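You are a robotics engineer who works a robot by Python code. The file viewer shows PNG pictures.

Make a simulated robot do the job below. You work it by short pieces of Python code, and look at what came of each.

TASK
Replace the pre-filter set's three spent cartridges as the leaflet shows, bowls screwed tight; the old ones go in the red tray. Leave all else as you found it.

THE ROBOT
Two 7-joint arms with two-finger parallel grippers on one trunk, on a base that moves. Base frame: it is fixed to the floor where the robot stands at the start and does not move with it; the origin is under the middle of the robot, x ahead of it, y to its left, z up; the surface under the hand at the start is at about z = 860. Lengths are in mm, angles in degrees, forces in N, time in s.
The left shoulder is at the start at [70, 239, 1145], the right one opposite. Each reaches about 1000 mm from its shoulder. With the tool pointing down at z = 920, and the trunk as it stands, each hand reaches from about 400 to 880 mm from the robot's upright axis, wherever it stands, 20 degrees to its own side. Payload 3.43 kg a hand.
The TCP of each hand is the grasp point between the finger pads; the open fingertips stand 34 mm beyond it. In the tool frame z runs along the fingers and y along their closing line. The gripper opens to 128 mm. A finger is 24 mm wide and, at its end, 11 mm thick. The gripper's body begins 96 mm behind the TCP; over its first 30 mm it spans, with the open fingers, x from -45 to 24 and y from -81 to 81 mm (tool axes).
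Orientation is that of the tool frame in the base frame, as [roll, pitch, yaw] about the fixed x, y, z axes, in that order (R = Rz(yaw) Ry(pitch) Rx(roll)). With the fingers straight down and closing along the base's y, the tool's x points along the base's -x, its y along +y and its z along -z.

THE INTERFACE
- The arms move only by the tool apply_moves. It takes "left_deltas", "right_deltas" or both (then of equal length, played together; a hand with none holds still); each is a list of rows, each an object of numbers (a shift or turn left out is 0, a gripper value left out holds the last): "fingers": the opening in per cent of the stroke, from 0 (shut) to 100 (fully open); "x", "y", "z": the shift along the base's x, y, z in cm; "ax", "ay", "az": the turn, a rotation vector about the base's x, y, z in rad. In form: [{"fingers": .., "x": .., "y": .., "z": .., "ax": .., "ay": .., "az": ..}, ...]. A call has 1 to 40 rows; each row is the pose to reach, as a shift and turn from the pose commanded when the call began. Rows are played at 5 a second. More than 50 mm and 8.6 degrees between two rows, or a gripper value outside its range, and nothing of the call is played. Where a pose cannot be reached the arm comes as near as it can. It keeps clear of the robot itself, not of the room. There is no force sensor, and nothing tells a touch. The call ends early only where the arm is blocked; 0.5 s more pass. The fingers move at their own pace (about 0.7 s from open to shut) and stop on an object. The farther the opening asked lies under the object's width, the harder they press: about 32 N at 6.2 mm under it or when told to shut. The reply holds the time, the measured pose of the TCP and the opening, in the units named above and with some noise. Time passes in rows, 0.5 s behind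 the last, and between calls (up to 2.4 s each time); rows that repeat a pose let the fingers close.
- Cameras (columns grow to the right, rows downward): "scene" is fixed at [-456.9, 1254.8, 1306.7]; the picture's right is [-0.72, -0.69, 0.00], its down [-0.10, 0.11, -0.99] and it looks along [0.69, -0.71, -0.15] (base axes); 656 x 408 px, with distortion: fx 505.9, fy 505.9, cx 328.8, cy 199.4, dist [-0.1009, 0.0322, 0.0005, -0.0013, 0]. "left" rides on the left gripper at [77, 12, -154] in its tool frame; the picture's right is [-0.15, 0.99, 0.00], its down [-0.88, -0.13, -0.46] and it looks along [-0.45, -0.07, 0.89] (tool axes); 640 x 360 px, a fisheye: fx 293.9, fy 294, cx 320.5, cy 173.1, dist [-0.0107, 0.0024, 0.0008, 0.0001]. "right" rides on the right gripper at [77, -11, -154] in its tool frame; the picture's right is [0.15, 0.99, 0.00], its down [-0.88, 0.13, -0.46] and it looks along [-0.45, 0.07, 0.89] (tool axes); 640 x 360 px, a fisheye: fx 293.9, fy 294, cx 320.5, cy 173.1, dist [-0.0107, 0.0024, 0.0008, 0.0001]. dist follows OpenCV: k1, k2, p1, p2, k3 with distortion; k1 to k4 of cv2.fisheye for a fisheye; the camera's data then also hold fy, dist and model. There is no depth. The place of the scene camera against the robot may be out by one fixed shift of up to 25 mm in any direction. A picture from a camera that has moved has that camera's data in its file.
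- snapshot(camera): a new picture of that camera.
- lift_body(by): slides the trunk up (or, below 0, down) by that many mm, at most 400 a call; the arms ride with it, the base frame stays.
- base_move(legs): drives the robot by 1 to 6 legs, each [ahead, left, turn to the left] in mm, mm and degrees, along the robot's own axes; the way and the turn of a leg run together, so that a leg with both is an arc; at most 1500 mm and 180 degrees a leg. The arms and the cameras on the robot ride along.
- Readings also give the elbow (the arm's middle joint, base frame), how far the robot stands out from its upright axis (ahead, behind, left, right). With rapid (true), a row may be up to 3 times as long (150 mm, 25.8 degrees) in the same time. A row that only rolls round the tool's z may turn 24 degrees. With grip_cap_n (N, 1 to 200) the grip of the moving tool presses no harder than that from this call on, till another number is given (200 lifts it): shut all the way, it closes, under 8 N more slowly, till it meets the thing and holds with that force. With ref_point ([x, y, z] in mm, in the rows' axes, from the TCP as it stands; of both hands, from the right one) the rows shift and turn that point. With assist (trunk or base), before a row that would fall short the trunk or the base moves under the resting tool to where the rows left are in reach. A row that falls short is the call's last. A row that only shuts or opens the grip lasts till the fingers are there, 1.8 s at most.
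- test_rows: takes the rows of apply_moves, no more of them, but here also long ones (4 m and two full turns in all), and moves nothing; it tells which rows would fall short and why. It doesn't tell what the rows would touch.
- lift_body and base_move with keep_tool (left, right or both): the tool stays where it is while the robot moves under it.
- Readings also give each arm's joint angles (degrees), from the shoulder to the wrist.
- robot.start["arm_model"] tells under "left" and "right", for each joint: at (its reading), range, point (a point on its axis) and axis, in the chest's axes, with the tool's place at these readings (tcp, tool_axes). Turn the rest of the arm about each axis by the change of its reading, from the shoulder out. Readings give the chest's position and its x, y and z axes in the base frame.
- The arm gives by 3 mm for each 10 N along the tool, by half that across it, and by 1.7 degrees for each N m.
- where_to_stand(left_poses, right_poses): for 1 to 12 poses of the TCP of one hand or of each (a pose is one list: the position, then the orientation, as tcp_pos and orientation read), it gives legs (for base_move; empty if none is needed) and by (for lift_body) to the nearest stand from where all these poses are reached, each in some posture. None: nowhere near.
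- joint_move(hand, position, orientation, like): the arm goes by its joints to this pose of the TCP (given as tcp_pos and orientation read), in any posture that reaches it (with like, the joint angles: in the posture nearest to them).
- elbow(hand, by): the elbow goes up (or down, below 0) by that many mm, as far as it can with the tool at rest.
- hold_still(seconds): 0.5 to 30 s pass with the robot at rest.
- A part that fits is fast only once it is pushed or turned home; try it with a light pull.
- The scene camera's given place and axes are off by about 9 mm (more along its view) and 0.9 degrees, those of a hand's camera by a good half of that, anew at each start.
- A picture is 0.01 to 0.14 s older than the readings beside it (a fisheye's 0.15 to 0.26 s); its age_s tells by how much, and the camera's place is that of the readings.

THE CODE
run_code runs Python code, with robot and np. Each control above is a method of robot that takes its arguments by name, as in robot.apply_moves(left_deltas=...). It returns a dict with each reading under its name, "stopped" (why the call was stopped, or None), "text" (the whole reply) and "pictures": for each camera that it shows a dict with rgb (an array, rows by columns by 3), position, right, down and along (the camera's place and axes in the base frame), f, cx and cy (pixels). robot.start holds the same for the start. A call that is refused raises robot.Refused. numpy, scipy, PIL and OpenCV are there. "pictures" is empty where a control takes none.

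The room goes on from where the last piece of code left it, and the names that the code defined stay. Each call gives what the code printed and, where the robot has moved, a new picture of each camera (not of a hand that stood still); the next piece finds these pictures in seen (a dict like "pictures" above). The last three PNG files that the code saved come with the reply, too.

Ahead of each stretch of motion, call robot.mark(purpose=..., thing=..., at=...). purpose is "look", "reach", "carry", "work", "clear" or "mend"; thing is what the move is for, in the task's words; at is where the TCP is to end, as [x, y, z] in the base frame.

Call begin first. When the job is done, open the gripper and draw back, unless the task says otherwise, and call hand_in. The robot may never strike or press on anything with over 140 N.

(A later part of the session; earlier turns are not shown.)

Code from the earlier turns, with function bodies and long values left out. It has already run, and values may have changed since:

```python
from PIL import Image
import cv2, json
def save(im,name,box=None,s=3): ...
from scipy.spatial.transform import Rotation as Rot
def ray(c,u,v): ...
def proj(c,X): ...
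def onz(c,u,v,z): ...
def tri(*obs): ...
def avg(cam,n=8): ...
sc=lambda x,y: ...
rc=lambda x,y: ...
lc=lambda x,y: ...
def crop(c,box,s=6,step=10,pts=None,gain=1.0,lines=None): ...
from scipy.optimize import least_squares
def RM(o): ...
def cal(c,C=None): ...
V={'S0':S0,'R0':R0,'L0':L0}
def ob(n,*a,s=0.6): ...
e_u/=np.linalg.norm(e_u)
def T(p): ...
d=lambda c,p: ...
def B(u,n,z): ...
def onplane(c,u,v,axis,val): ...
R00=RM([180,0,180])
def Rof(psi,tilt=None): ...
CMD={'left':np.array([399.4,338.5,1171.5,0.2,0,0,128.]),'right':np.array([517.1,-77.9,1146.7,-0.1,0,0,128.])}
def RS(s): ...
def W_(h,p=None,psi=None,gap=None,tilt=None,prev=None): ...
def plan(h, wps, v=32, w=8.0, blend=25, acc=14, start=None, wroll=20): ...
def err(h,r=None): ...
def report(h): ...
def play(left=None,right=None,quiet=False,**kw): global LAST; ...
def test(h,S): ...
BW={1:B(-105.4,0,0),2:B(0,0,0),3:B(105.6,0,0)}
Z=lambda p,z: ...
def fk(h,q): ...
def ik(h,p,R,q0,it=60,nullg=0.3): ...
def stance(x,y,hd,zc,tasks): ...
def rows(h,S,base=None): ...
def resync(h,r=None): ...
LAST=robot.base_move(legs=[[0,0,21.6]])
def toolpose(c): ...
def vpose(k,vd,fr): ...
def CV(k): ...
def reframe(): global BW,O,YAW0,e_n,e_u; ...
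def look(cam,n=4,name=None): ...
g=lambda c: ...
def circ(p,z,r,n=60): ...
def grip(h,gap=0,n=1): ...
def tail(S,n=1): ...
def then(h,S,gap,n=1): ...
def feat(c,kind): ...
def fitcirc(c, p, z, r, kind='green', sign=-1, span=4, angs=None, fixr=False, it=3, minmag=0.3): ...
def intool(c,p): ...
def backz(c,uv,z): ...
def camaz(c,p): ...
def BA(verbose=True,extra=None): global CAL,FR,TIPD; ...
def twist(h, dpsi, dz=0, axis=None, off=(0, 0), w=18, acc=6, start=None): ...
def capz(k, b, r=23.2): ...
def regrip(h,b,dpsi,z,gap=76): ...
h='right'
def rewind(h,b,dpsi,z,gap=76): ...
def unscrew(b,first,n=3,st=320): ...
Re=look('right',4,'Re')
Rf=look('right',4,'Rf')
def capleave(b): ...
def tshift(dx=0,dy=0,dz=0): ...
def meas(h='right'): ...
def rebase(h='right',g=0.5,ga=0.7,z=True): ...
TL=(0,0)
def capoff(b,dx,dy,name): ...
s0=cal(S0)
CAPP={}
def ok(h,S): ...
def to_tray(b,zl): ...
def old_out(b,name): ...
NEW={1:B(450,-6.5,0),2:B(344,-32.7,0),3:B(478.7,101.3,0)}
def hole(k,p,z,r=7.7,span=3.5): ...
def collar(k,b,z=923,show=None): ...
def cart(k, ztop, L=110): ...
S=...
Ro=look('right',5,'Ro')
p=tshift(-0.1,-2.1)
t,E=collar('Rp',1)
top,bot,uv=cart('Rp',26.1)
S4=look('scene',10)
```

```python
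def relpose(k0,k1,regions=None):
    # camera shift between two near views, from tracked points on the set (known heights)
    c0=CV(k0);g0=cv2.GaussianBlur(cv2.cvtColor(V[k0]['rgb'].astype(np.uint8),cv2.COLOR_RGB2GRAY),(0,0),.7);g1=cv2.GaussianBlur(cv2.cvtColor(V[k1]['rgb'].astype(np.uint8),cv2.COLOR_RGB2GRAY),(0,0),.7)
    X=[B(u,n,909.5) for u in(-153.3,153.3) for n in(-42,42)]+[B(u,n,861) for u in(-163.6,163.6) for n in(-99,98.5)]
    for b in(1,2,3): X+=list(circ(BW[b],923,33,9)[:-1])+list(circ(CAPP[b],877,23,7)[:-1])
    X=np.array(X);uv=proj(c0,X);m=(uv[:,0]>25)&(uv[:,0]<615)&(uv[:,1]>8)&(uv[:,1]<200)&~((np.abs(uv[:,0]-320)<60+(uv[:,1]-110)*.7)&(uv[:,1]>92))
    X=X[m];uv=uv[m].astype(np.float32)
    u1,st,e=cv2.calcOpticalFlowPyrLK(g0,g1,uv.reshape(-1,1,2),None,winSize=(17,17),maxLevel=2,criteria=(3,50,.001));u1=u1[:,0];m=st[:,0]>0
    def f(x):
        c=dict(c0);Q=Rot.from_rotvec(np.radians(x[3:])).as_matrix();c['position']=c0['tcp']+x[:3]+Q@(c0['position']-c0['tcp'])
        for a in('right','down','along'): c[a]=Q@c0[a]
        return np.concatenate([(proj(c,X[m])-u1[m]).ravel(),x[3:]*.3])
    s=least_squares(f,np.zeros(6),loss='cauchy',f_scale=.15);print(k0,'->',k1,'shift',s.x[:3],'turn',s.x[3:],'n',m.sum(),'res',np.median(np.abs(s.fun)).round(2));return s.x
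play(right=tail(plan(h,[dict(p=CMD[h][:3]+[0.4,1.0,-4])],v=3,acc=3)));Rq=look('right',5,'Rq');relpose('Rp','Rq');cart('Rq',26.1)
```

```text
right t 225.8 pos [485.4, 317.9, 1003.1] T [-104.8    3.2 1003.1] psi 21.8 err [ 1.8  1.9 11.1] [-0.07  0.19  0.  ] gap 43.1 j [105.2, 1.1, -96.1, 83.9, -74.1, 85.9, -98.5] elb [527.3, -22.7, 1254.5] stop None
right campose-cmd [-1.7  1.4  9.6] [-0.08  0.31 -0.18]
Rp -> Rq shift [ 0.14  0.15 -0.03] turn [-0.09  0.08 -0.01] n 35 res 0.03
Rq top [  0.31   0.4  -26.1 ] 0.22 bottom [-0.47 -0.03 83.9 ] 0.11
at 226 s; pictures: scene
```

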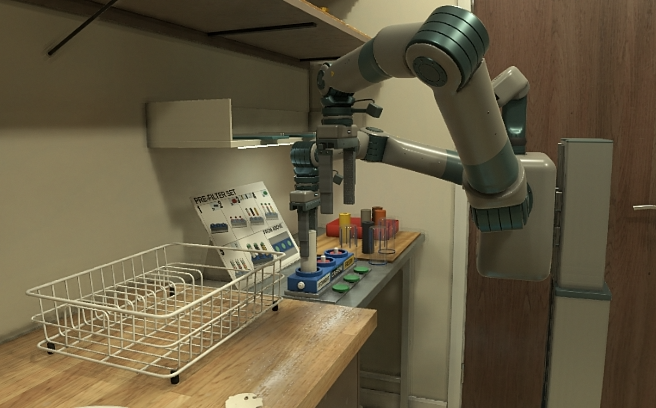

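```python
play(right=tail(plan(h,[dict(p=Z(CMD[h],1003.6))],v=5,acc=4)));Rr=look('right',5,'Rr');relpose('Rq','Rr');cart('Rr',26.1)
```

```text
right t 226.9 pos [485.5, 318.1, 1003.2] T [-105.     3.4 1003.2] psi 21.8 err [ 1.9  2.1 -0.4] [-0.11  0.28  0.  ] gap 43.1 j [105.4, 1.3, -96.0, 84.3, -74.0, 86.0, -98.3] elb [527.3, -22.7, 1254.5] stop None
right campose-cmd [-1.2  1.1 -1.9] [-0.15  0.3  -0.1 ]
Rq -> Rr shift [0.51 0.56 0.28] turn [-0.31  0.35 -0.  ] n 35 res 0.11
Rr top [  0.32   0.34 -26.1 ] 0.29 bottom [-0.47 -0.01 83.9 ] 0.1
at 227 s; pictures: scene
```

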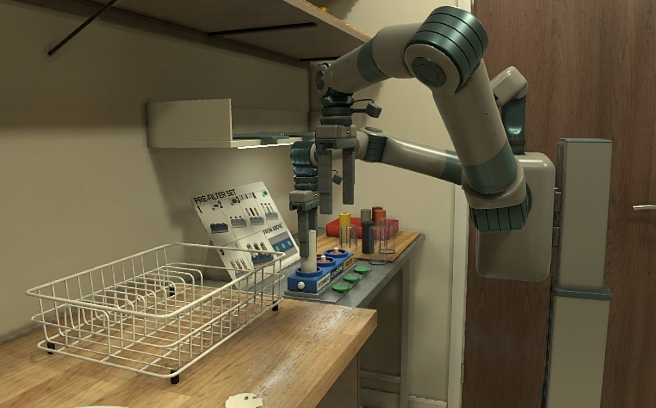

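```python
play(right=tail(plan(h,[dict(p=Z(CMD[h],1004.8))],v=5,acc=4)));Rs=look('right',5,'Rs');relpose('Rr','Rs');relpose('Rq','Rs');cart('Rs',26.1)
```

```text
right t 227.6 pos [483.5, 316.4, 1004.1] T [-104.1    0.9 1004.1] psi 21.8 err [-0.1  0.4 -0.7] [-0.02  0.32 -0.1 ] gap 43.1 j [105.3, 1.3, -95.9, 84.2, -73.9, 86.1, -98.4] elb [530.9, -20.6, 1255.8] stop None
right campose-cmd [-0.2  1.3 -1.9] [-0.07  0.48 -0.06]
Rr -> Rs shift [-0.03 -0.23  0.73] turn [ 0.23 -0.04  0.02] n 35 res 0.07
Rq -> Rs shift [0.36 0.29 0.9 ] turn [-0.09  0.26  0.03] n 35 res 0.08
Rs top [  0.33   0.39 -26.1 ] 0.29 bottom [-0.45 -0.05 83.9 ] 0.11
at 228 s; pictures: scene
```

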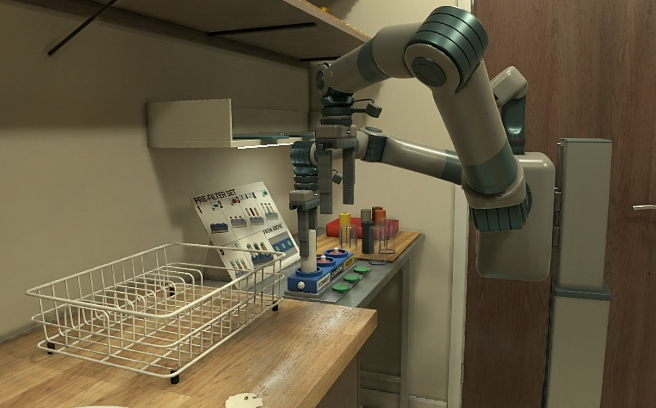

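```python
import io,contextlib
def both(k,b,zt,r,kind,sign):
    c=CV(k);az=camaz(c,BW[b])
    q,rr,e,E=fitcirc(c,BW[b],923,30,'gray',sign=1,span=3,angs=az+np.arange(-90,91,3),fixr=True)
    p,r2,e2,E=fitcirc(c,BW[b],zt,r,kind,sign=sign,span=2.5,angs=az+(np.arange(70,291,5) if r>10 else np.arange(0,360,5)))
    print(k,b,'top - collar (u,n)',(T(p)-T(q))[:2],'r',round(r2,2),'collar in tool',intool(c,q)[:2])
for k,b in(('Rd',3),('Re',3),('Ri',2),('Rj',1)): both(k,b,1035.6,23.2,'green',-1)
for k,b in(('Rk',1),('Rk2',2),('Rk3',3),('Rp',1),('Rq',1),('Rr',1),('Rs',1)): both(k,b,1028,7.8,'gray',1)
for b,v in((2,224.0),(3,218.1),(1,231.0)):
    zs=np.arange(1020,1040,.1);vv=np.array([proj(s0,Z(BW[b],z))[1] for z in zs]);print(b,zs[np.argmin(abs(vv-v))])
W=Image.new('RGB',(1500,1100))
for i,k in enumerate(('Rk','Rk2','Rk3','Rp','Rq','Rs')): W.paste(crop(V[k],(270,70,370,180),5,gain=1.5),(i%3*500,i//3*550))
W.save('a.png')
```

```text
Rd 3 top - collar (u,n) [0.6 0.1] r 23.03 collar in tool [0.07 1.23]
Re 3 top - collar (u,n) [ 0.9 -0.5] r 23.44 collar in tool [-0.24  0.86]
Ri 2 top - collar (u,n) [ 0.  -0.4] r 22.86 collar in tool [-1.    1.19]
Rj 1 top - collar (u,n) [-0.2 -0.3] r 23.04 collar in tool [ 0.23 -0.17]
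Rk 1 top - collar (u,n) [-0.3 -0.9] r 7.88 collar in tool [ 1.09 -0.59]
Rk2 2 top - collar (u,n) [-0.4 -0.4] r 7.86 collar in tool [ 0.59 -0.8 ]
Rk3 3 top - collar (u,n) [-0.9 -0.4] r 7.87 collar in tool [ 1.38 -1.02]
Rp 1 top - collar (u,n) [0.3 0.3] r 7.83 collar in tool [0.22 0.1 ]
Rq 1 top - collar (u,n) [0.1 0.4] r 7.82 collar in tool [0.25 0.07]
Rr 1 top - collar (u,n) [0.  0.6] r 7.81 collar in tool [ 0.31 -0.02]
Rs 1 top - collar (u,n) [0.  1.3] r 7.87 collar in tool [ 0.23 -0.11]
2 1028.300000000002
3 1027.2000000000016
1 1028.600000000002
at 228 s; pictures: a.png
```

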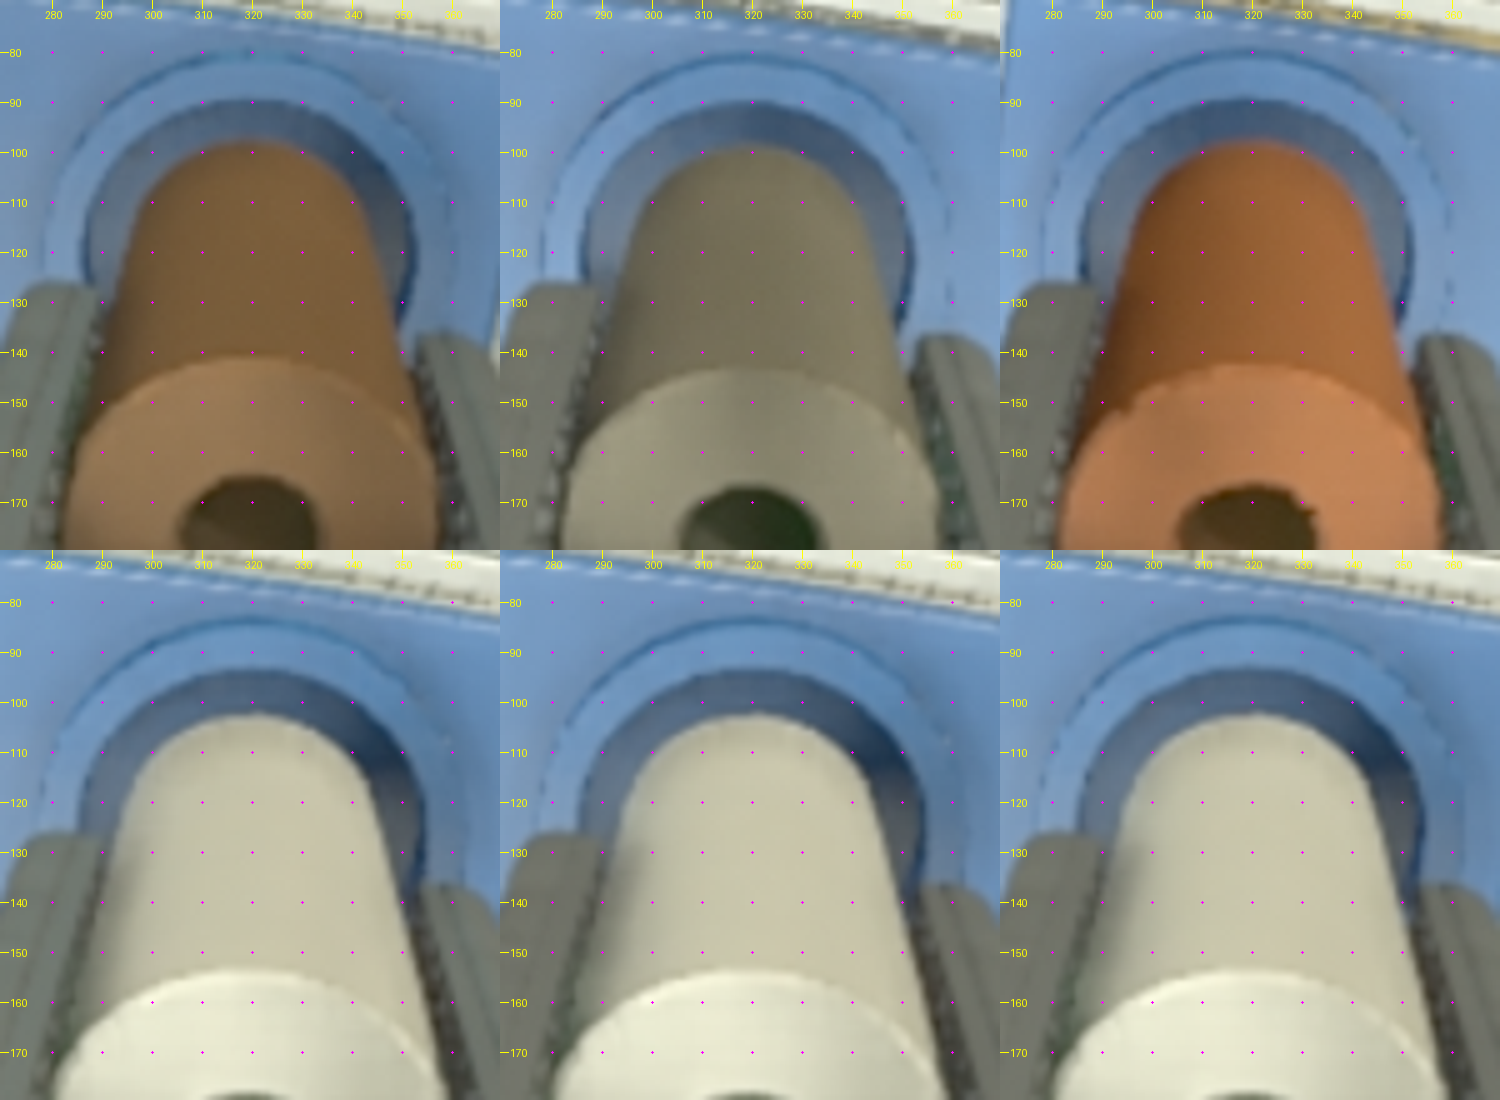

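```python
play(right=np.array([W_(h,CMD[h][:3]+[0,0,-2.5]),W_(h,CMD[h][:3]+[0,0,-4]),W_(h,CMD[h][:3]+[0,0,-4])]),quiet=True)
robot.mark(purpose='clear',thing='new white sediment cartridge',at=Z(BW[1],1085).tolist())
play(right=np.array([W_(h,gap=64)]));rebase(g=0.6)
robot.mark(purpose='reach',thing='new black carbon cartridge',at=Z(NEW[2],950).tolist())
q=NEW[2]-2.2*e_u
S=plan(h,[dict(p=Z(CMD[h],1090),v=28,tilt=TL),dict(p=B(200,-10,1075)),dict(p=Z(q,1052),gap=64),dict(p=Z(q,949.5),v=24)],v=46,blend=18)
assert ok(h,S);play(right=tail(S));Rn=look('right',4,'Rn2');t=hole('Rn2',NEW[2],974.8)
```

```text
right t 229.8 pos [484.7, 314.8, 1001.1] T [-102.2    1.4 1001.1] psi 21.8 err [ 1.1 -1.2  0.3] [ 0.13 -0.06  0.  ] gap 63.9 j [105.2, 1.6, -96.1, 85.1, -74.6, 85.5, -97.8] elb [529.9, -23.0, 1255.8] stop None
rebase [ 0.43 -0.41 -0.8 ] [ 0.21 -0.03 -0.01]
right t 234.7 pos [617.7, -110.4, 949.3] T [342.  -32.7 949.3] psi 21.8 err [ 0.1 -0.2 -0.2] [0.09 0.04 0.  ] gap 63.9 j [101.8, 59.4, -98.5, 115.5, -84.0, 88.9, -124.4] elb [509.5, -432.5, 1192.7] stop None
right campose-cmd [-0.9 -0.6 -0.5] [0.03 0.05 0.01]
Rn2 hole [343.6 -32.4 974.8] tool [ -0.81  -1.57 -25.67] r 7.75 0.1
at 235 s; pictures: scene, right
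```

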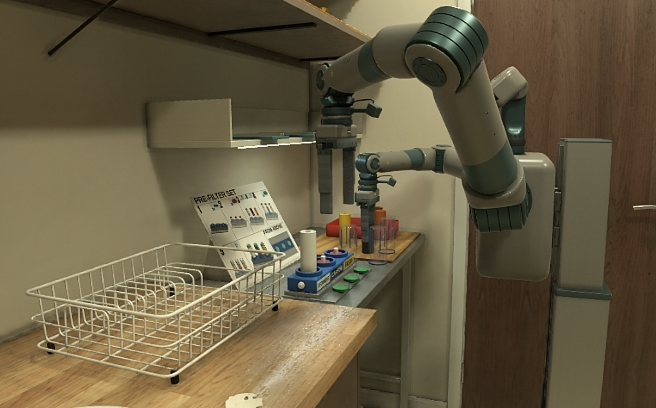

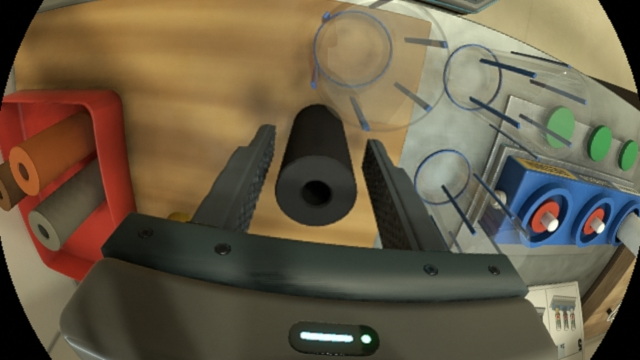

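```python
p=tshift(-0.5,-1.6)
play(right=np.array([W_(h,p),W_(h,p,gap=0)]));assert 40<LAST['right_finger_gap']<46
robot.mark(purpose='carry',thing='new black carbon cartridge',at=Z(BW[2],1002).tolist())
S=plan(h,[dict(p=Z(CMD[h],1100),v=30),dict(p=B(140,-5,1100)),dict(p=Z(BW[2],1080)),dict(p=Z(BW[2],1029),v=20)],v=46,blend=25,acc=12)
assert ok(h,S);play(right=tail(S));Ro=look('right',5,'Ro2');t,E=collar('Ro2',2);top,bot,uv=cart('Ro2',25.7)
crop(Ro,(265,60,375,235),6,gain=1.6,pts=np.concatenate([proj(CV('Ro2'),E),uv])).save('a.png')
```

```text
right t 235.8 pos [619.0, -112.6, 950.6] T [344.5 -32.3 950.6] psi 21.8 err [ 0.3 -1.1  1.1] [0.06 0.13 0.1 ] gap 43.5 j [101.8, 59.6, -98.4, 115.2, -84.0, 89.0, -124.9] elb [506.8, -435.3, 1191.2] stop None
right t 240.1 pos [521.9, 220.6, 1028.6] T [  -0.9    1.  1028.6] psi 21.8 err [ 0.6  1.2 -0.4] [0.06 0.13 0.1 ] gap 43.5 j [107.8, 14.8, -95.3, 95.9, -73.1, 87.6, -100.1] elb [560.0, -118.0, 1272.2] stop None
right campose-cmd [ 0.1  2.  -2.1] [-0.07  0.12  0.04]
Ro2 collar [ -0.4  -0.3 923. ] tool [  0.98  -1.11 104.76] r 30.05 0.1
Ro2 top [  0.35  -0.01 -25.7 ] 0.1 bottom [-0.7   0.05 84.3 ] 0.09
at 240 s; pictures: scene, right, a.png
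```

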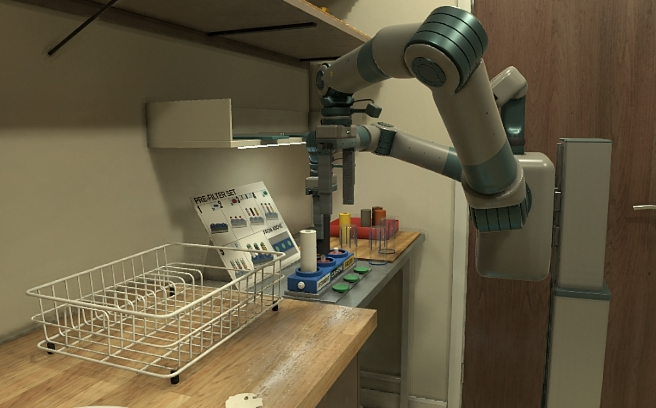

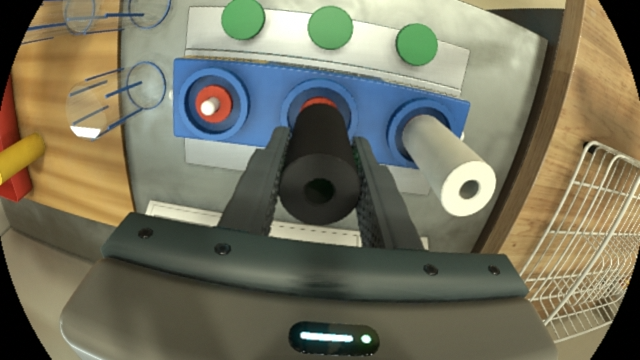

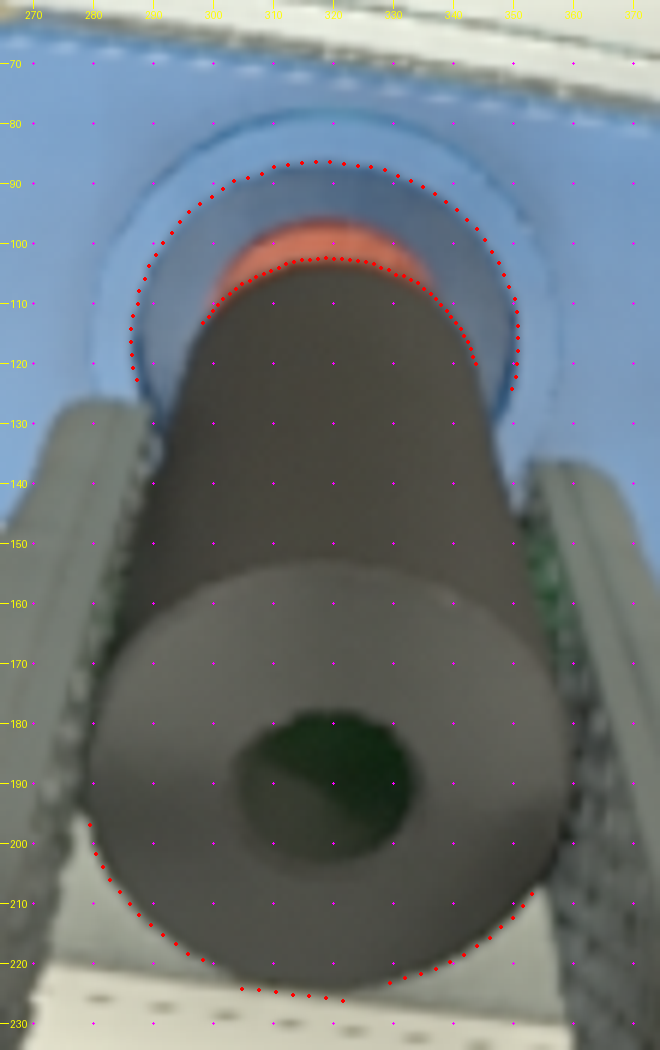

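```python
p=tshift(1.2,-1.1)
robot.mark(purpose='work',thing='new black carbon cartridge',at=Z(p,1002).tolist())
play(right=tail(plan(h,[dict(p=Z(p,1024)),dict(p=Z(p,998))],v=7,acc=4,blend=2)));Rp2=look('right',5,'Rp2');t,E=collar('Rp2',2);top,bot,uv=cart('Rp2',25.7)
```

```text
right t 241.8 pos [521.3, 217.7, 1003.7] T [   1.5   -0.6 1003.7] psi 21.8 err [ 0.7 -0.2  5.7] [ 0.22 -0.02  0.1 ] gap 43.5 j [105.7, 15.3, -96.4, 97.5, -75.5, 85.8, -99.1] elb [562.3, -118.6, 1255.1] stop None
right campose-cmd [-0.   0.3  3.4] [ 0.08 -0.01 -0.02]
Rp2 collar [  0.3  -0.1 923. ] tool [-0.7   0.72 79.54] r 30.31 0.1
Rp2 top [  0.37   0.01 -25.7 ] 0.1 bottom [-0.71  0.14 84.3 ] 0.1
at 242 s; pictures: scene, right
```

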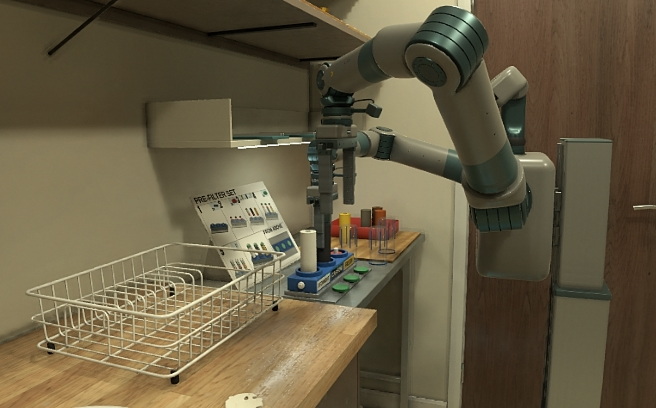

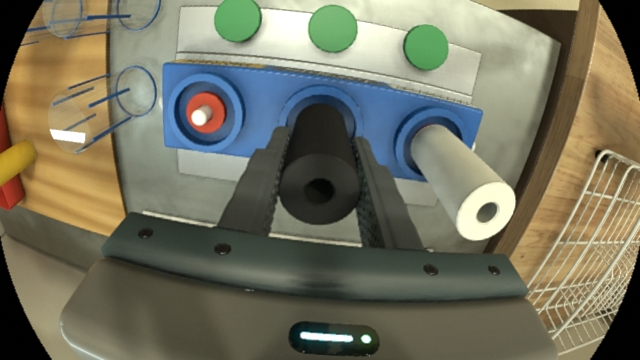

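```python
def zat(p,v):
    zs=np.arange(800,1500,.2);vv=proj(s0,np.stack([np.full(len(zs),p[0]),np.full(len(zs),p[1]),zs],1))[:,1];return zs[np.argmin(abs(vv-v))]
print('wrist top above TCP',zat(V['Rm2']['tcp'],145.5)-V['Rm2']['tcp'][2],zat(V['Rn']['tcp'],151.5)-V['Rn']['tcp'][2])
print('light strip',[onplane(s0,u,v,'n',nn) for u,v in((240,148.5),(300,143.5),(353,139.3)) for nn in(120,140)])
S4=look('scene',8);crop(S4,(220,110,380,170),8,gain=1.3).save('a.png')
q=NEW[3]-1.0*e_u
Sy=plan(h,[dict(p=Z(CMD[h],1090),v=28,tilt=TL),dict(p=B(300,10,1060)),dict(p=B(477.7,15,1030),gap=68),dict(p=B(477.7,25,949.5),v=28),dict(p=Z(q,949.5),v=22)],v=46,blend=20,start=W_(h,gap=64))
print(ok(h,Sy))
```

```text
wrist top above TCP 266.29841048101775 266.27063446193904
light strip [array([-241.9,  120. , 1256.6]), array([-208.9,  140. , 1255. ]), array([ 117.7,  120. , 1255.7]), array([ 161.6,  140. , 1254. ]), array([ 640.6,  120. , 1254. ]), array([ 700.3,  140. , 1252.3])]
True
at 242 s; pictures: scene, a.png
```

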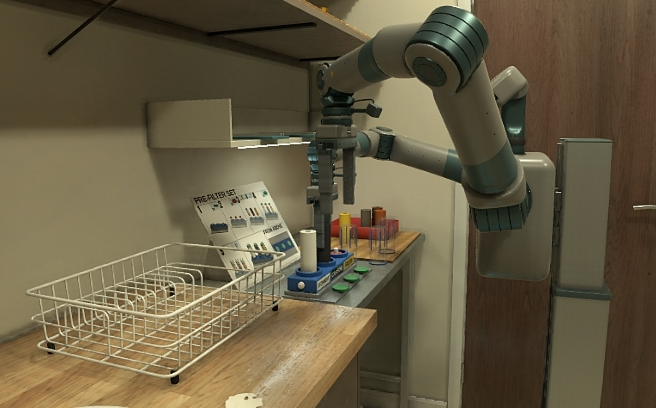

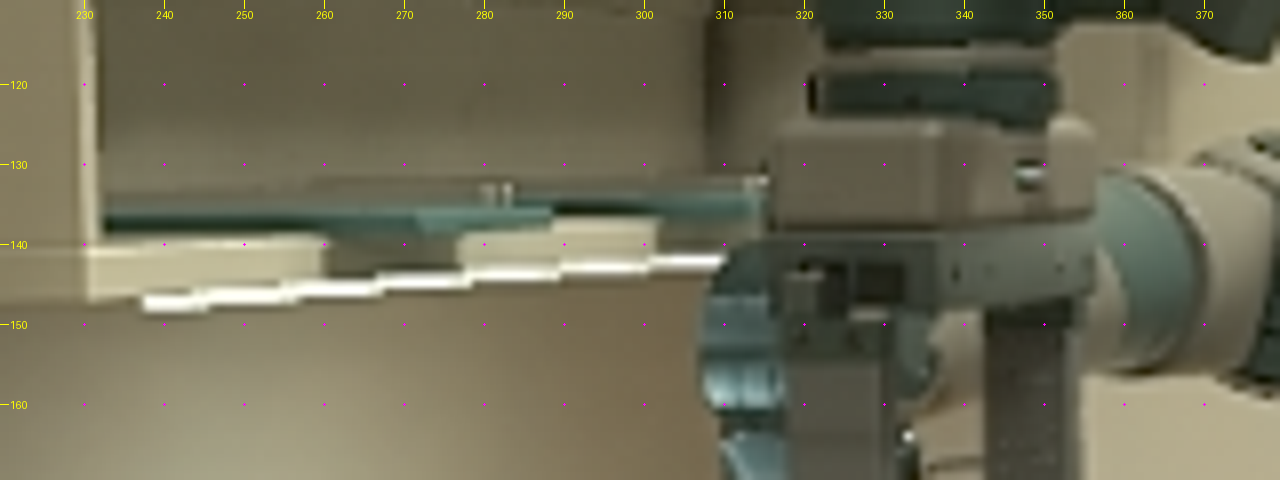

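```python
robot.mark(purpose='clear',thing='new black carbon cartridge',at=Z(BW[2],1085).tolist())
play(right=np.array([W_(h,Z(CMD[h],1001.5)),W_(h,Z(CMD[h],1001.5),gap=64)]),quiet=True)
robot.mark(purpose='reach',thing='new yellow resin cartridge',at=Z(NEW[3],950).tolist())
S=plan(h,[dict(p=Z(CMD[h],1090),v=28,tilt=TL),dict(p=B(300,10,1065)),dict(p=B(477.7,15,1035),gap=68),dict(p=B(477.7,25,950),v=28),dict(p=Z(q,950),v=22)],v=46,blend=20)
assert ok(h,S);play(right=tail(S));Rn=look('right',4,'Rn3');t=hole('Rn3',NEW[3],974.8)
```

```text
right t 248.1 pos [793.4, -188.5, 951.2] T [479.7 101.5 951.2] psi 21.8 err [ 0.9 -1.8  1.2] [-0.06 -0.13  0.2 ] gap 68.3 j [100.3, 54.9, -99.8, 78.5, -84.2, 89.6, -157.0] elb [527.4, -404.7, 1186.4] stop None
right campose-cmd [ 0.3 -1.   0.7] [-0.08 -0.1   0.11]
Rn3 hole [478.8 100.7 974.8] tool [  0.67   0.38 -23.87] r 7.9 0.11
at 248 s; pictures: scene, right
```

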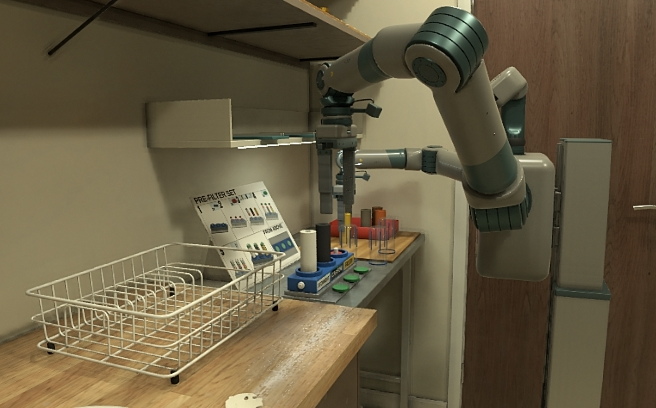

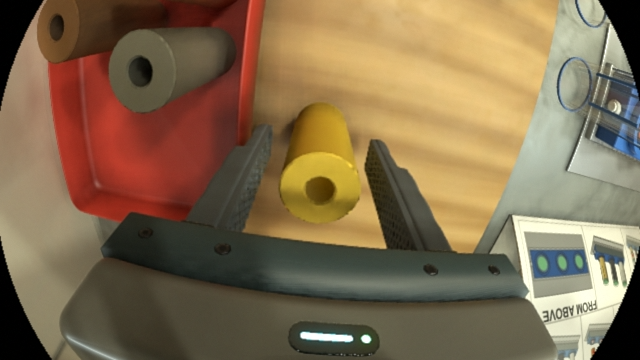

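```python
play(right=np.array([W_(h,gap=0)]));assert 40<LAST['right_finger_gap']<46
robot.mark(purpose='carry',thing='new yellow resin cartridge',at=Z(BW[3],1003).tolist())
S=plan(h,[dict(p=Z(CMD[h],964),v=12),dict(p=B(445,15,966),v=30),dict(p=B(380,5,1100),v=40),dict(p=Z(BW[3],1100)),dict(p=Z(BW[3],1030),v=20)],v=46,blend=22,acc=12)
print(max(s[2] for s in S if T(s[:3])[1]>50));assert ok(h,S);play(right=tail(S));Ro=look('right',5,'Ro3');t,E=collar('Ro3',3);top,bot,uv=cart('Ro3',24.3)
crop(Ro,(265,60,375,235),6,gain=1.2,pts=np.concatenate([proj(CV('Ro3'),E),uv])).save('a.png')
```

```text
right t 249.1 pos [793.6, -186.7, 952.0] T [478.1 102.4 952. ] psi 21.8 err [1.1 0.  2. ] [-0.06 -0.13 -0.  ] gap 42.7 j [100.2, 54.7, -99.7, 78.4, -84.2, 89.6, -156.9] elb [528.9, -403.0, 1190.1] stop None
964.7899399069414
right t 254.1 pos [561.5, 122.4, 1030.7] T [ 105.     1.4 1030.7] psi 21.8 err [1.3 0.6 0.7] [-0.19 -0.07  0.2 ] gap 42.7 j [108.4, 28.1, -95.7, 104.0, -73.7, 89.2, -105.1] elb [566.0, -215.9, 1266.4] stop None
right campose-cmd [-2.2  1.3  0.9] [-0.17  0.08  0.02]
Ro3 collar [105.2  -0.8 923. ] tool [  0.6   -0.93 107.8 ] r 30.11 0.1
Ro3 top [  0.91  -0.13 -24.3 ] 0.39 bottom [ 1.16  0.29 85.7 ] 0.21
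at 254 s; pictures: scene, right, a.png
```

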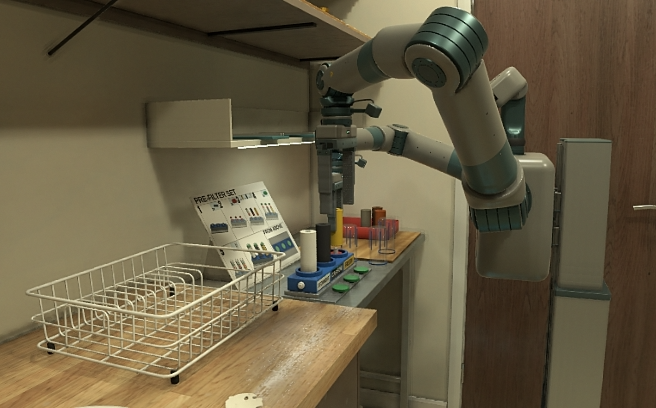

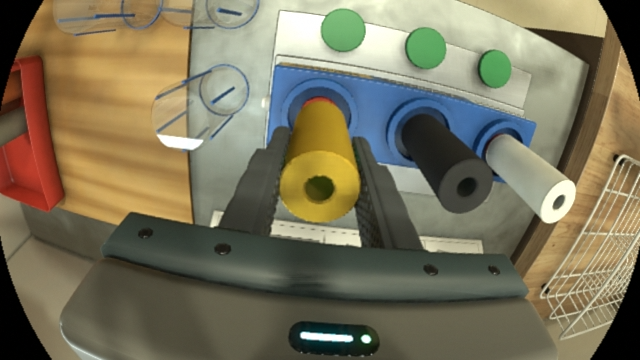

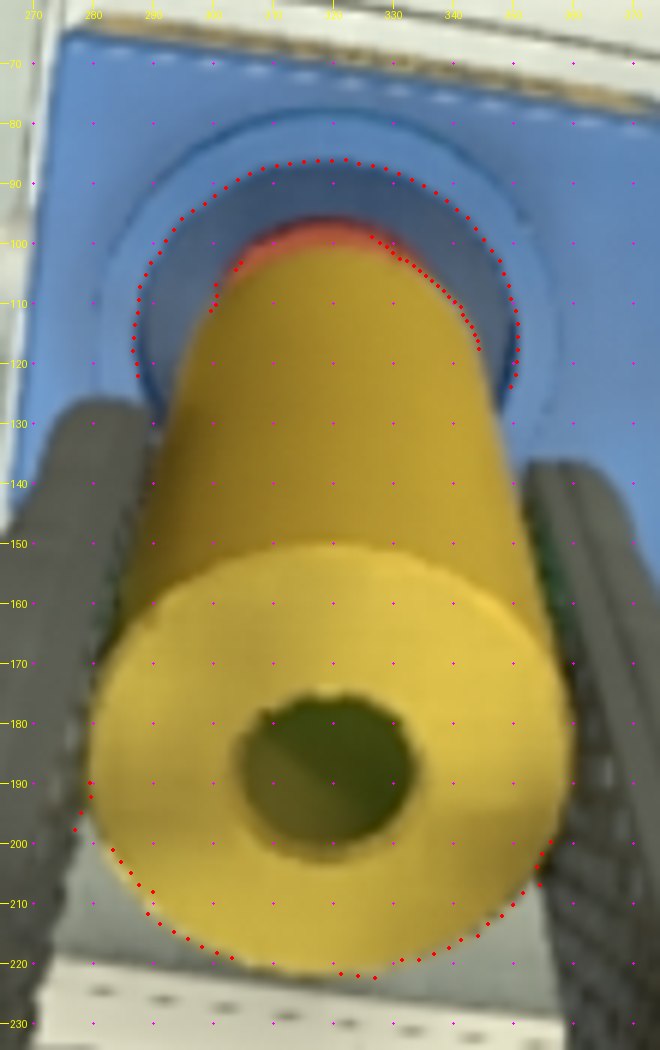

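```python
p=tshift(-0.5,-0.6)
robot.mark(purpose='work',thing='new yellow resin cartridge',at=Z(p,1004).tolist())
play(right=tail(plan(h,[dict(p=Z(p,1025)),dict(p=Z(p,998.5))],v=7,acc=4,blend=2)));Rp3=look('right',5,'Rp3');t,E=collar('Rp3',3)
c=CV('Rp3')
for b in(1,2):
    for z in(1027,1028.5):
        q,rr,e,E=fitcirc(c,BW[b],z,7.7,'gray',sign=1,span=3);print(b,z,T(q),round(rr,2))
```

```text
right t 255.8 pos [561.0, 121.6, 1004.5] T [ 105.5    0.6 1004.5] psi 21.8 err [0.1 0.2 6. ] [-0.06 -0.13  0.1 ] gap 42.7 j [106.7, 28.4, -97.6, 105.2, -76.0, 86.6, -104.6] elb [571.1, -218.9, 1254.3] stop None
right campose-cmd [-1.2  1.5  4.5] [-0.06 -0.02  0.11]
Rp3 collar [104.9   0.1 923. ] tool [ 0.25 -0.12 80.74] r 30.15 0.1
1 1027 [-106.7    1.7 1027. ] 7.4
1 1028.5 [-104.2    0.9 1028.5] 7.28
2 1027 [   0.4    0.2 1027. ] 7.76
2 1028.5 [   1.7   -0.7 1028.5] 7.68
at 256 s; pictures: scene, right
```

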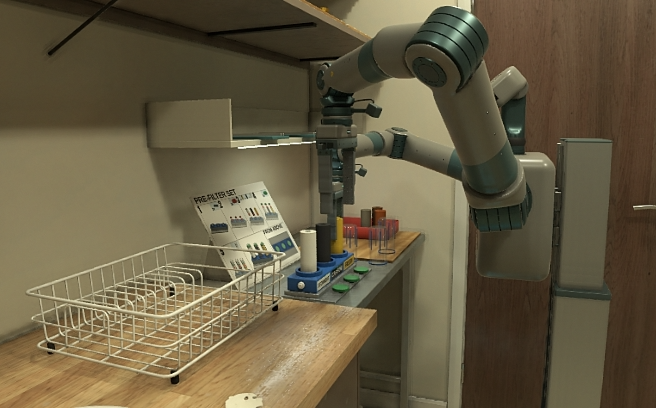

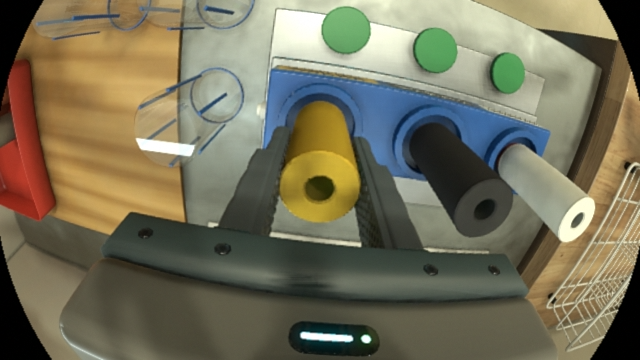

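```python
robot.mark(purpose='clear',thing='new yellow resin cartridge',at=B(100,-60,1003).tolist())
play(right=np.array([W_(h,Z(CMD[h],1002.8)),W_(h,Z(CMD[h],1002.8),gap=66)]),quiet=True)
Rt=look('right',4,'Rt3');hole('Rt3',BW[3],1027.8);collar('Rt3',3)
def capreach(b,name,way):
    robot.mark(purpose='reach',thing='green cap of the '+name+' stage',at=Z(CAPP[b],907).tolist())
    S=plan(h,way+[dict(p=Z(CAPP[b],935)),dict(p=Z(CAPP[b],907.3),v=14)],v=34,blend=18)
    assert ok(h,S);play(right=tail(S));look('right',4,'Ru%d'%b);c=CV('Ru%d'%b)
    p,r,e,E=fitcirc(c,CAPP[b],877,23.1,angs=camaz(c,CAPP[b])+np.arange(60,301,5));t=intool(c,p);print('cap',T(p),r,t);return t
t=capreach(3,'resin',[dict(p=B(105,-45,1003),v=24),dict(p=Z(CAPP[3],995),gap=64,tilt=TL)])
```

```text
right campose-cmd [-2.1  0.9  2. ] [-0.16  0.02  0.15]
Rt3 hole [ 104.2   -1.1 1027.8] tool [  0.43   0.49 -22.77] r 8.12 0.21
Rt3 collar [103.9  -0.5 923. ] tool [-0.32  0.87 82.03] r 30.33 0.1
right t 258.7 pos [477.2, 100.2, 907.7] T [ 94.3 -85.1 907.7] psi 21.8 err [ 0.5 -0.8  0.4] [-0.17  0.15  0.1 ] gap 63.6 j [100.5, 28.7, -102.2, 122.1, -85.9, 79.2, -88.0] elb [578.0, -218.7, 1208.5] stop None
right campose-cmd [-1.3 -0.6  0.2] [-0.06  0.16  0.01]
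cap [ 93.7 -86.3 877. ] 22.858261390465486 [ 0.32  0.28 30.59]
at 259 s; pictures: scene, right
```

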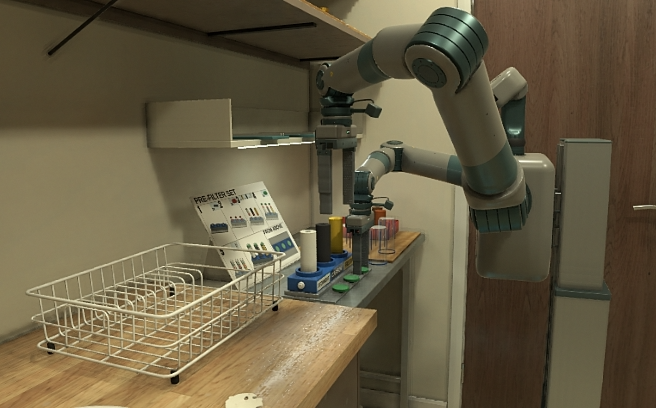

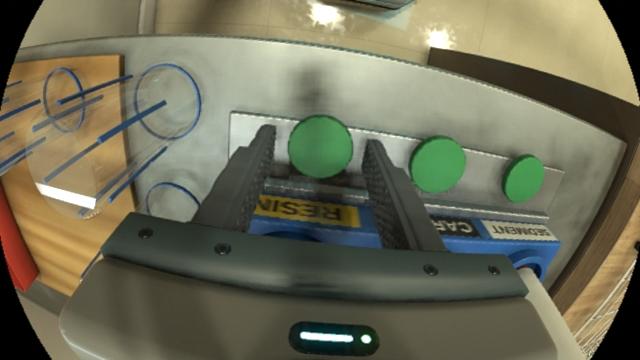

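```python
def toolview(k):
    c=dict(CV(k));Q=R00@c['R'].T
    for a in('right','down','along'): c[a]=Q@c[a]
    c['position']=Q@(c['position']-c['tcp']);c['tcp']=np.zeros(3);c['R']=R00;return c
def heldcap(k,z=-30.8):
    c=toolview(k);p,r,e,E=fitcirc(c,[0,0],z,23.1,angs=180+np.concatenate([np.arange(55,75,4),np.arange(105,256,4),np.arange(285,306,4)]));t=intool(c,p);print(k,'held cap',t,round(r,2));return t
def capcarry(b,name,t):
    p=tshift(t[0]*.5,t[1])
    play(right=np.array([W_(h,p,gap=0)]));assert 43<LAST['right_finger_gap']<48
    robot.mark(purpose='carry',thing='green cap of the '+name+' stage',at=Z(BW[b],1066).tolist())
    S=plan(h,[dict(p=Z(p,1102),v=34),dict(p=Z(BW[b],1102),v=28),dict(p=Z(BW[b],1086),v=14)],v=34,blend=12,acc=12)
    assert ok(h,S);play(right=tail(S));k='Rv%d'%b;look('right',6,k);hc=heldcap(k);co,E=collar(k,b)
    c=CV(k);q,rr,e,E2=fitcirc(c,BW[b],1027.8,21.7,'gray',sign=0,span=2,angs=camaz(c,BW[b])+np.arange(-50,51,3),fixr=True);ct=intool(c,q);print('cartridge top',T(q),ct,round(e,2))
    W=Image.new('RGB',(1400,900));W.paste(crop(V[k],(285,70,355,160),10,gain=1.3,pts=proj(c,np.concatenate([E,E2]))),(0,0));W.paste(crop(Rf,(285,70,355,160),10,gain=1.3),(700,0));W.save('a.png')
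    return hc,co,ct
print('ref');heldcap('Rf');collar('Rf',3);c=CV('Rf');print(intool(c,fitcirc(c,BW[3],1027.8,21.7,'gray',sign=0,span=2,angs=camaz(c,BW[3])+np.arange(-50,51,3),fixr=True)[0]))
hc,co,ct=capcarry(3,'resin',t)
```

```text
ref
Rf held cap [ 0.37 -0.07 30.8 ] 23.29
Rf collar [105.1   0.  923. ] tool [  0.32   0.47 163.15] r 30.31 0.09
[ 1.31  0.79 58.35]
right t 259.6 pos [476.9, 100.7, 907.4] T [ 93.7 -85.2 907.4] psi 21.8 err [ 0.5 -0.5  0.1] [-0.45  0.04  0.2 ] gap 45.5 j [100.4, 28.5, -102.2, 121.9, -85.9, 79.3, -88.0] elb [578.1, -215.8, 1207.8] stop None
right t 262.5 pos [559.9, 121.7, 1085.7] T [ 105.    -0.3 1085.7] psi 21.8 err [-0.3 -0.1 -0.3] [-0.35  0.07  0.2 ] gap 45.5 j [112.3, 27.5, -93.0, 100.6, -69.2, 93.8, -106.8] elb [555.3, -216.2, 1289.6] stop None
right campose-cmd [-1.6 -0.   0.2] [-0.28  0.2   0.08]
Rv3 held cap [-0.26 -0.05 30.8 ] 23.38
Rv3 collar [104.9  -1.1 923. ] tool [ -0.48   0.53 162.94] r 29.61 0.1
cartridge top [ 104.5   -2.2 1027.8] [ 1.07  0.48 58.14] 0.11
at 262 s; pictures: scene, right, a.png
```

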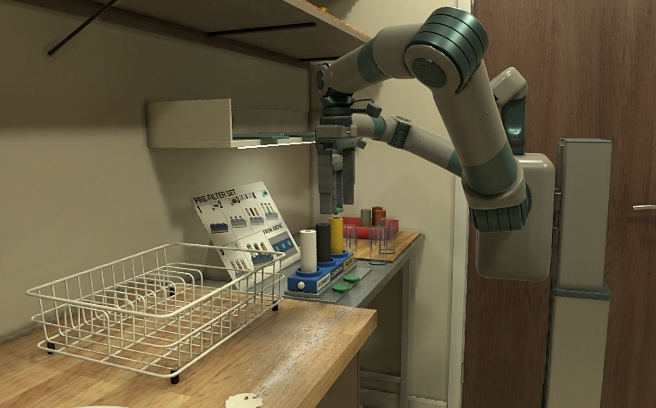

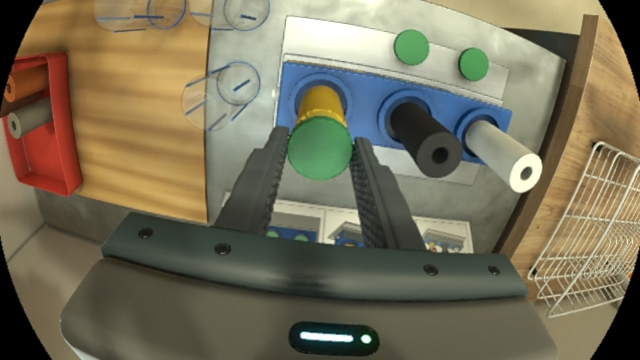

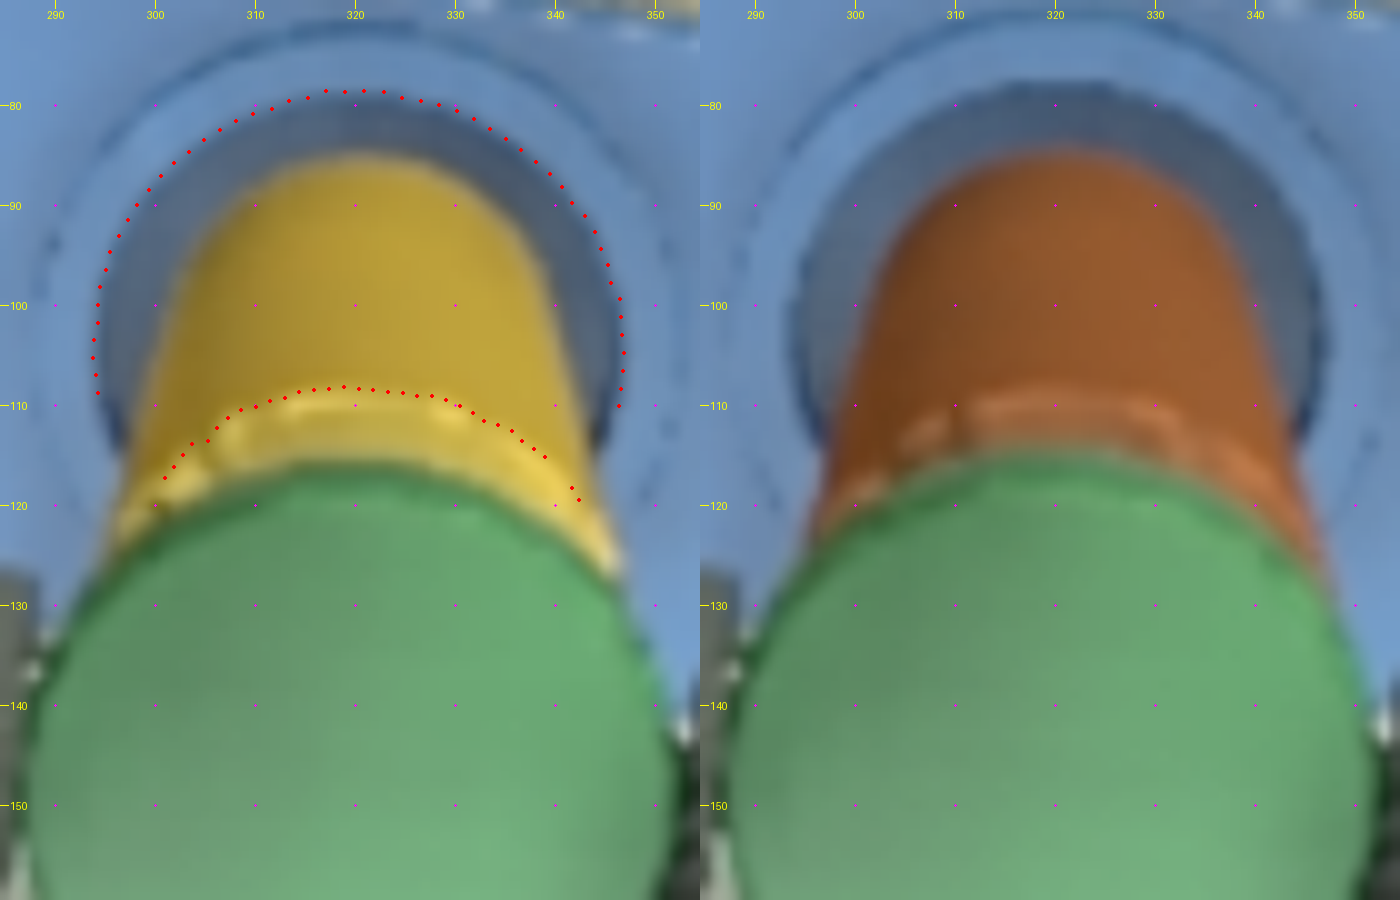

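```python
def capset(b,name,dx,dy):
    p=tshift(dx,dy);robot.mark(purpose='work',thing='green cap of the '+name+' stage',at=Z(p,1066).tolist())
    play(right=tail(plan(h,[dict(p=Z(p,1082)),dict(p=Z(p,1062.5))],v=6,acc=4,blend=1.5)));k='Rw%d'%b;look('right',5,k);heldcap(k);collar(k,b)
    W=Image.new('RGB',(1400,1120));W.paste(crop(V[k],(270,40,370,200),7),(0,0));W.paste(crop(Re,(270,40,370,200),7),(700,0));W.save('a.png')
capset(3,'resin',0.5,0.2);relpose('Re','Rw3')
```

```text
right t 263.9 pos [557.9, 123.2, 1067.3] T [ 102.9   -1.6 1067.3] psi 21.8 err [-1.8  1.4  4.8] [ 0.15  0.17 -0.  ] gap 45.5 j [111.1, 27.8, -94.5, 102.2, -70.6, 91.3, -106.1] elb [560.3, -218.0, 1284.3] stop None
right campose-cmd [-1.9  0.6  2. ] [0.01 0.21 0.03]
Rw3 held cap [-0.17 -0.07 30.8 ] 23.4
Rw3 collar [104.3  -0.6 923. ] tool [ -1.58  -1.4  142.88] r 29.97 0.11
Re -> Rw3 shift [-2.08  1.12  0.38] turn [0.01 0.02 0.24] n 31 res 3.14
at 264 s; pictures: scene, right, a.png
```

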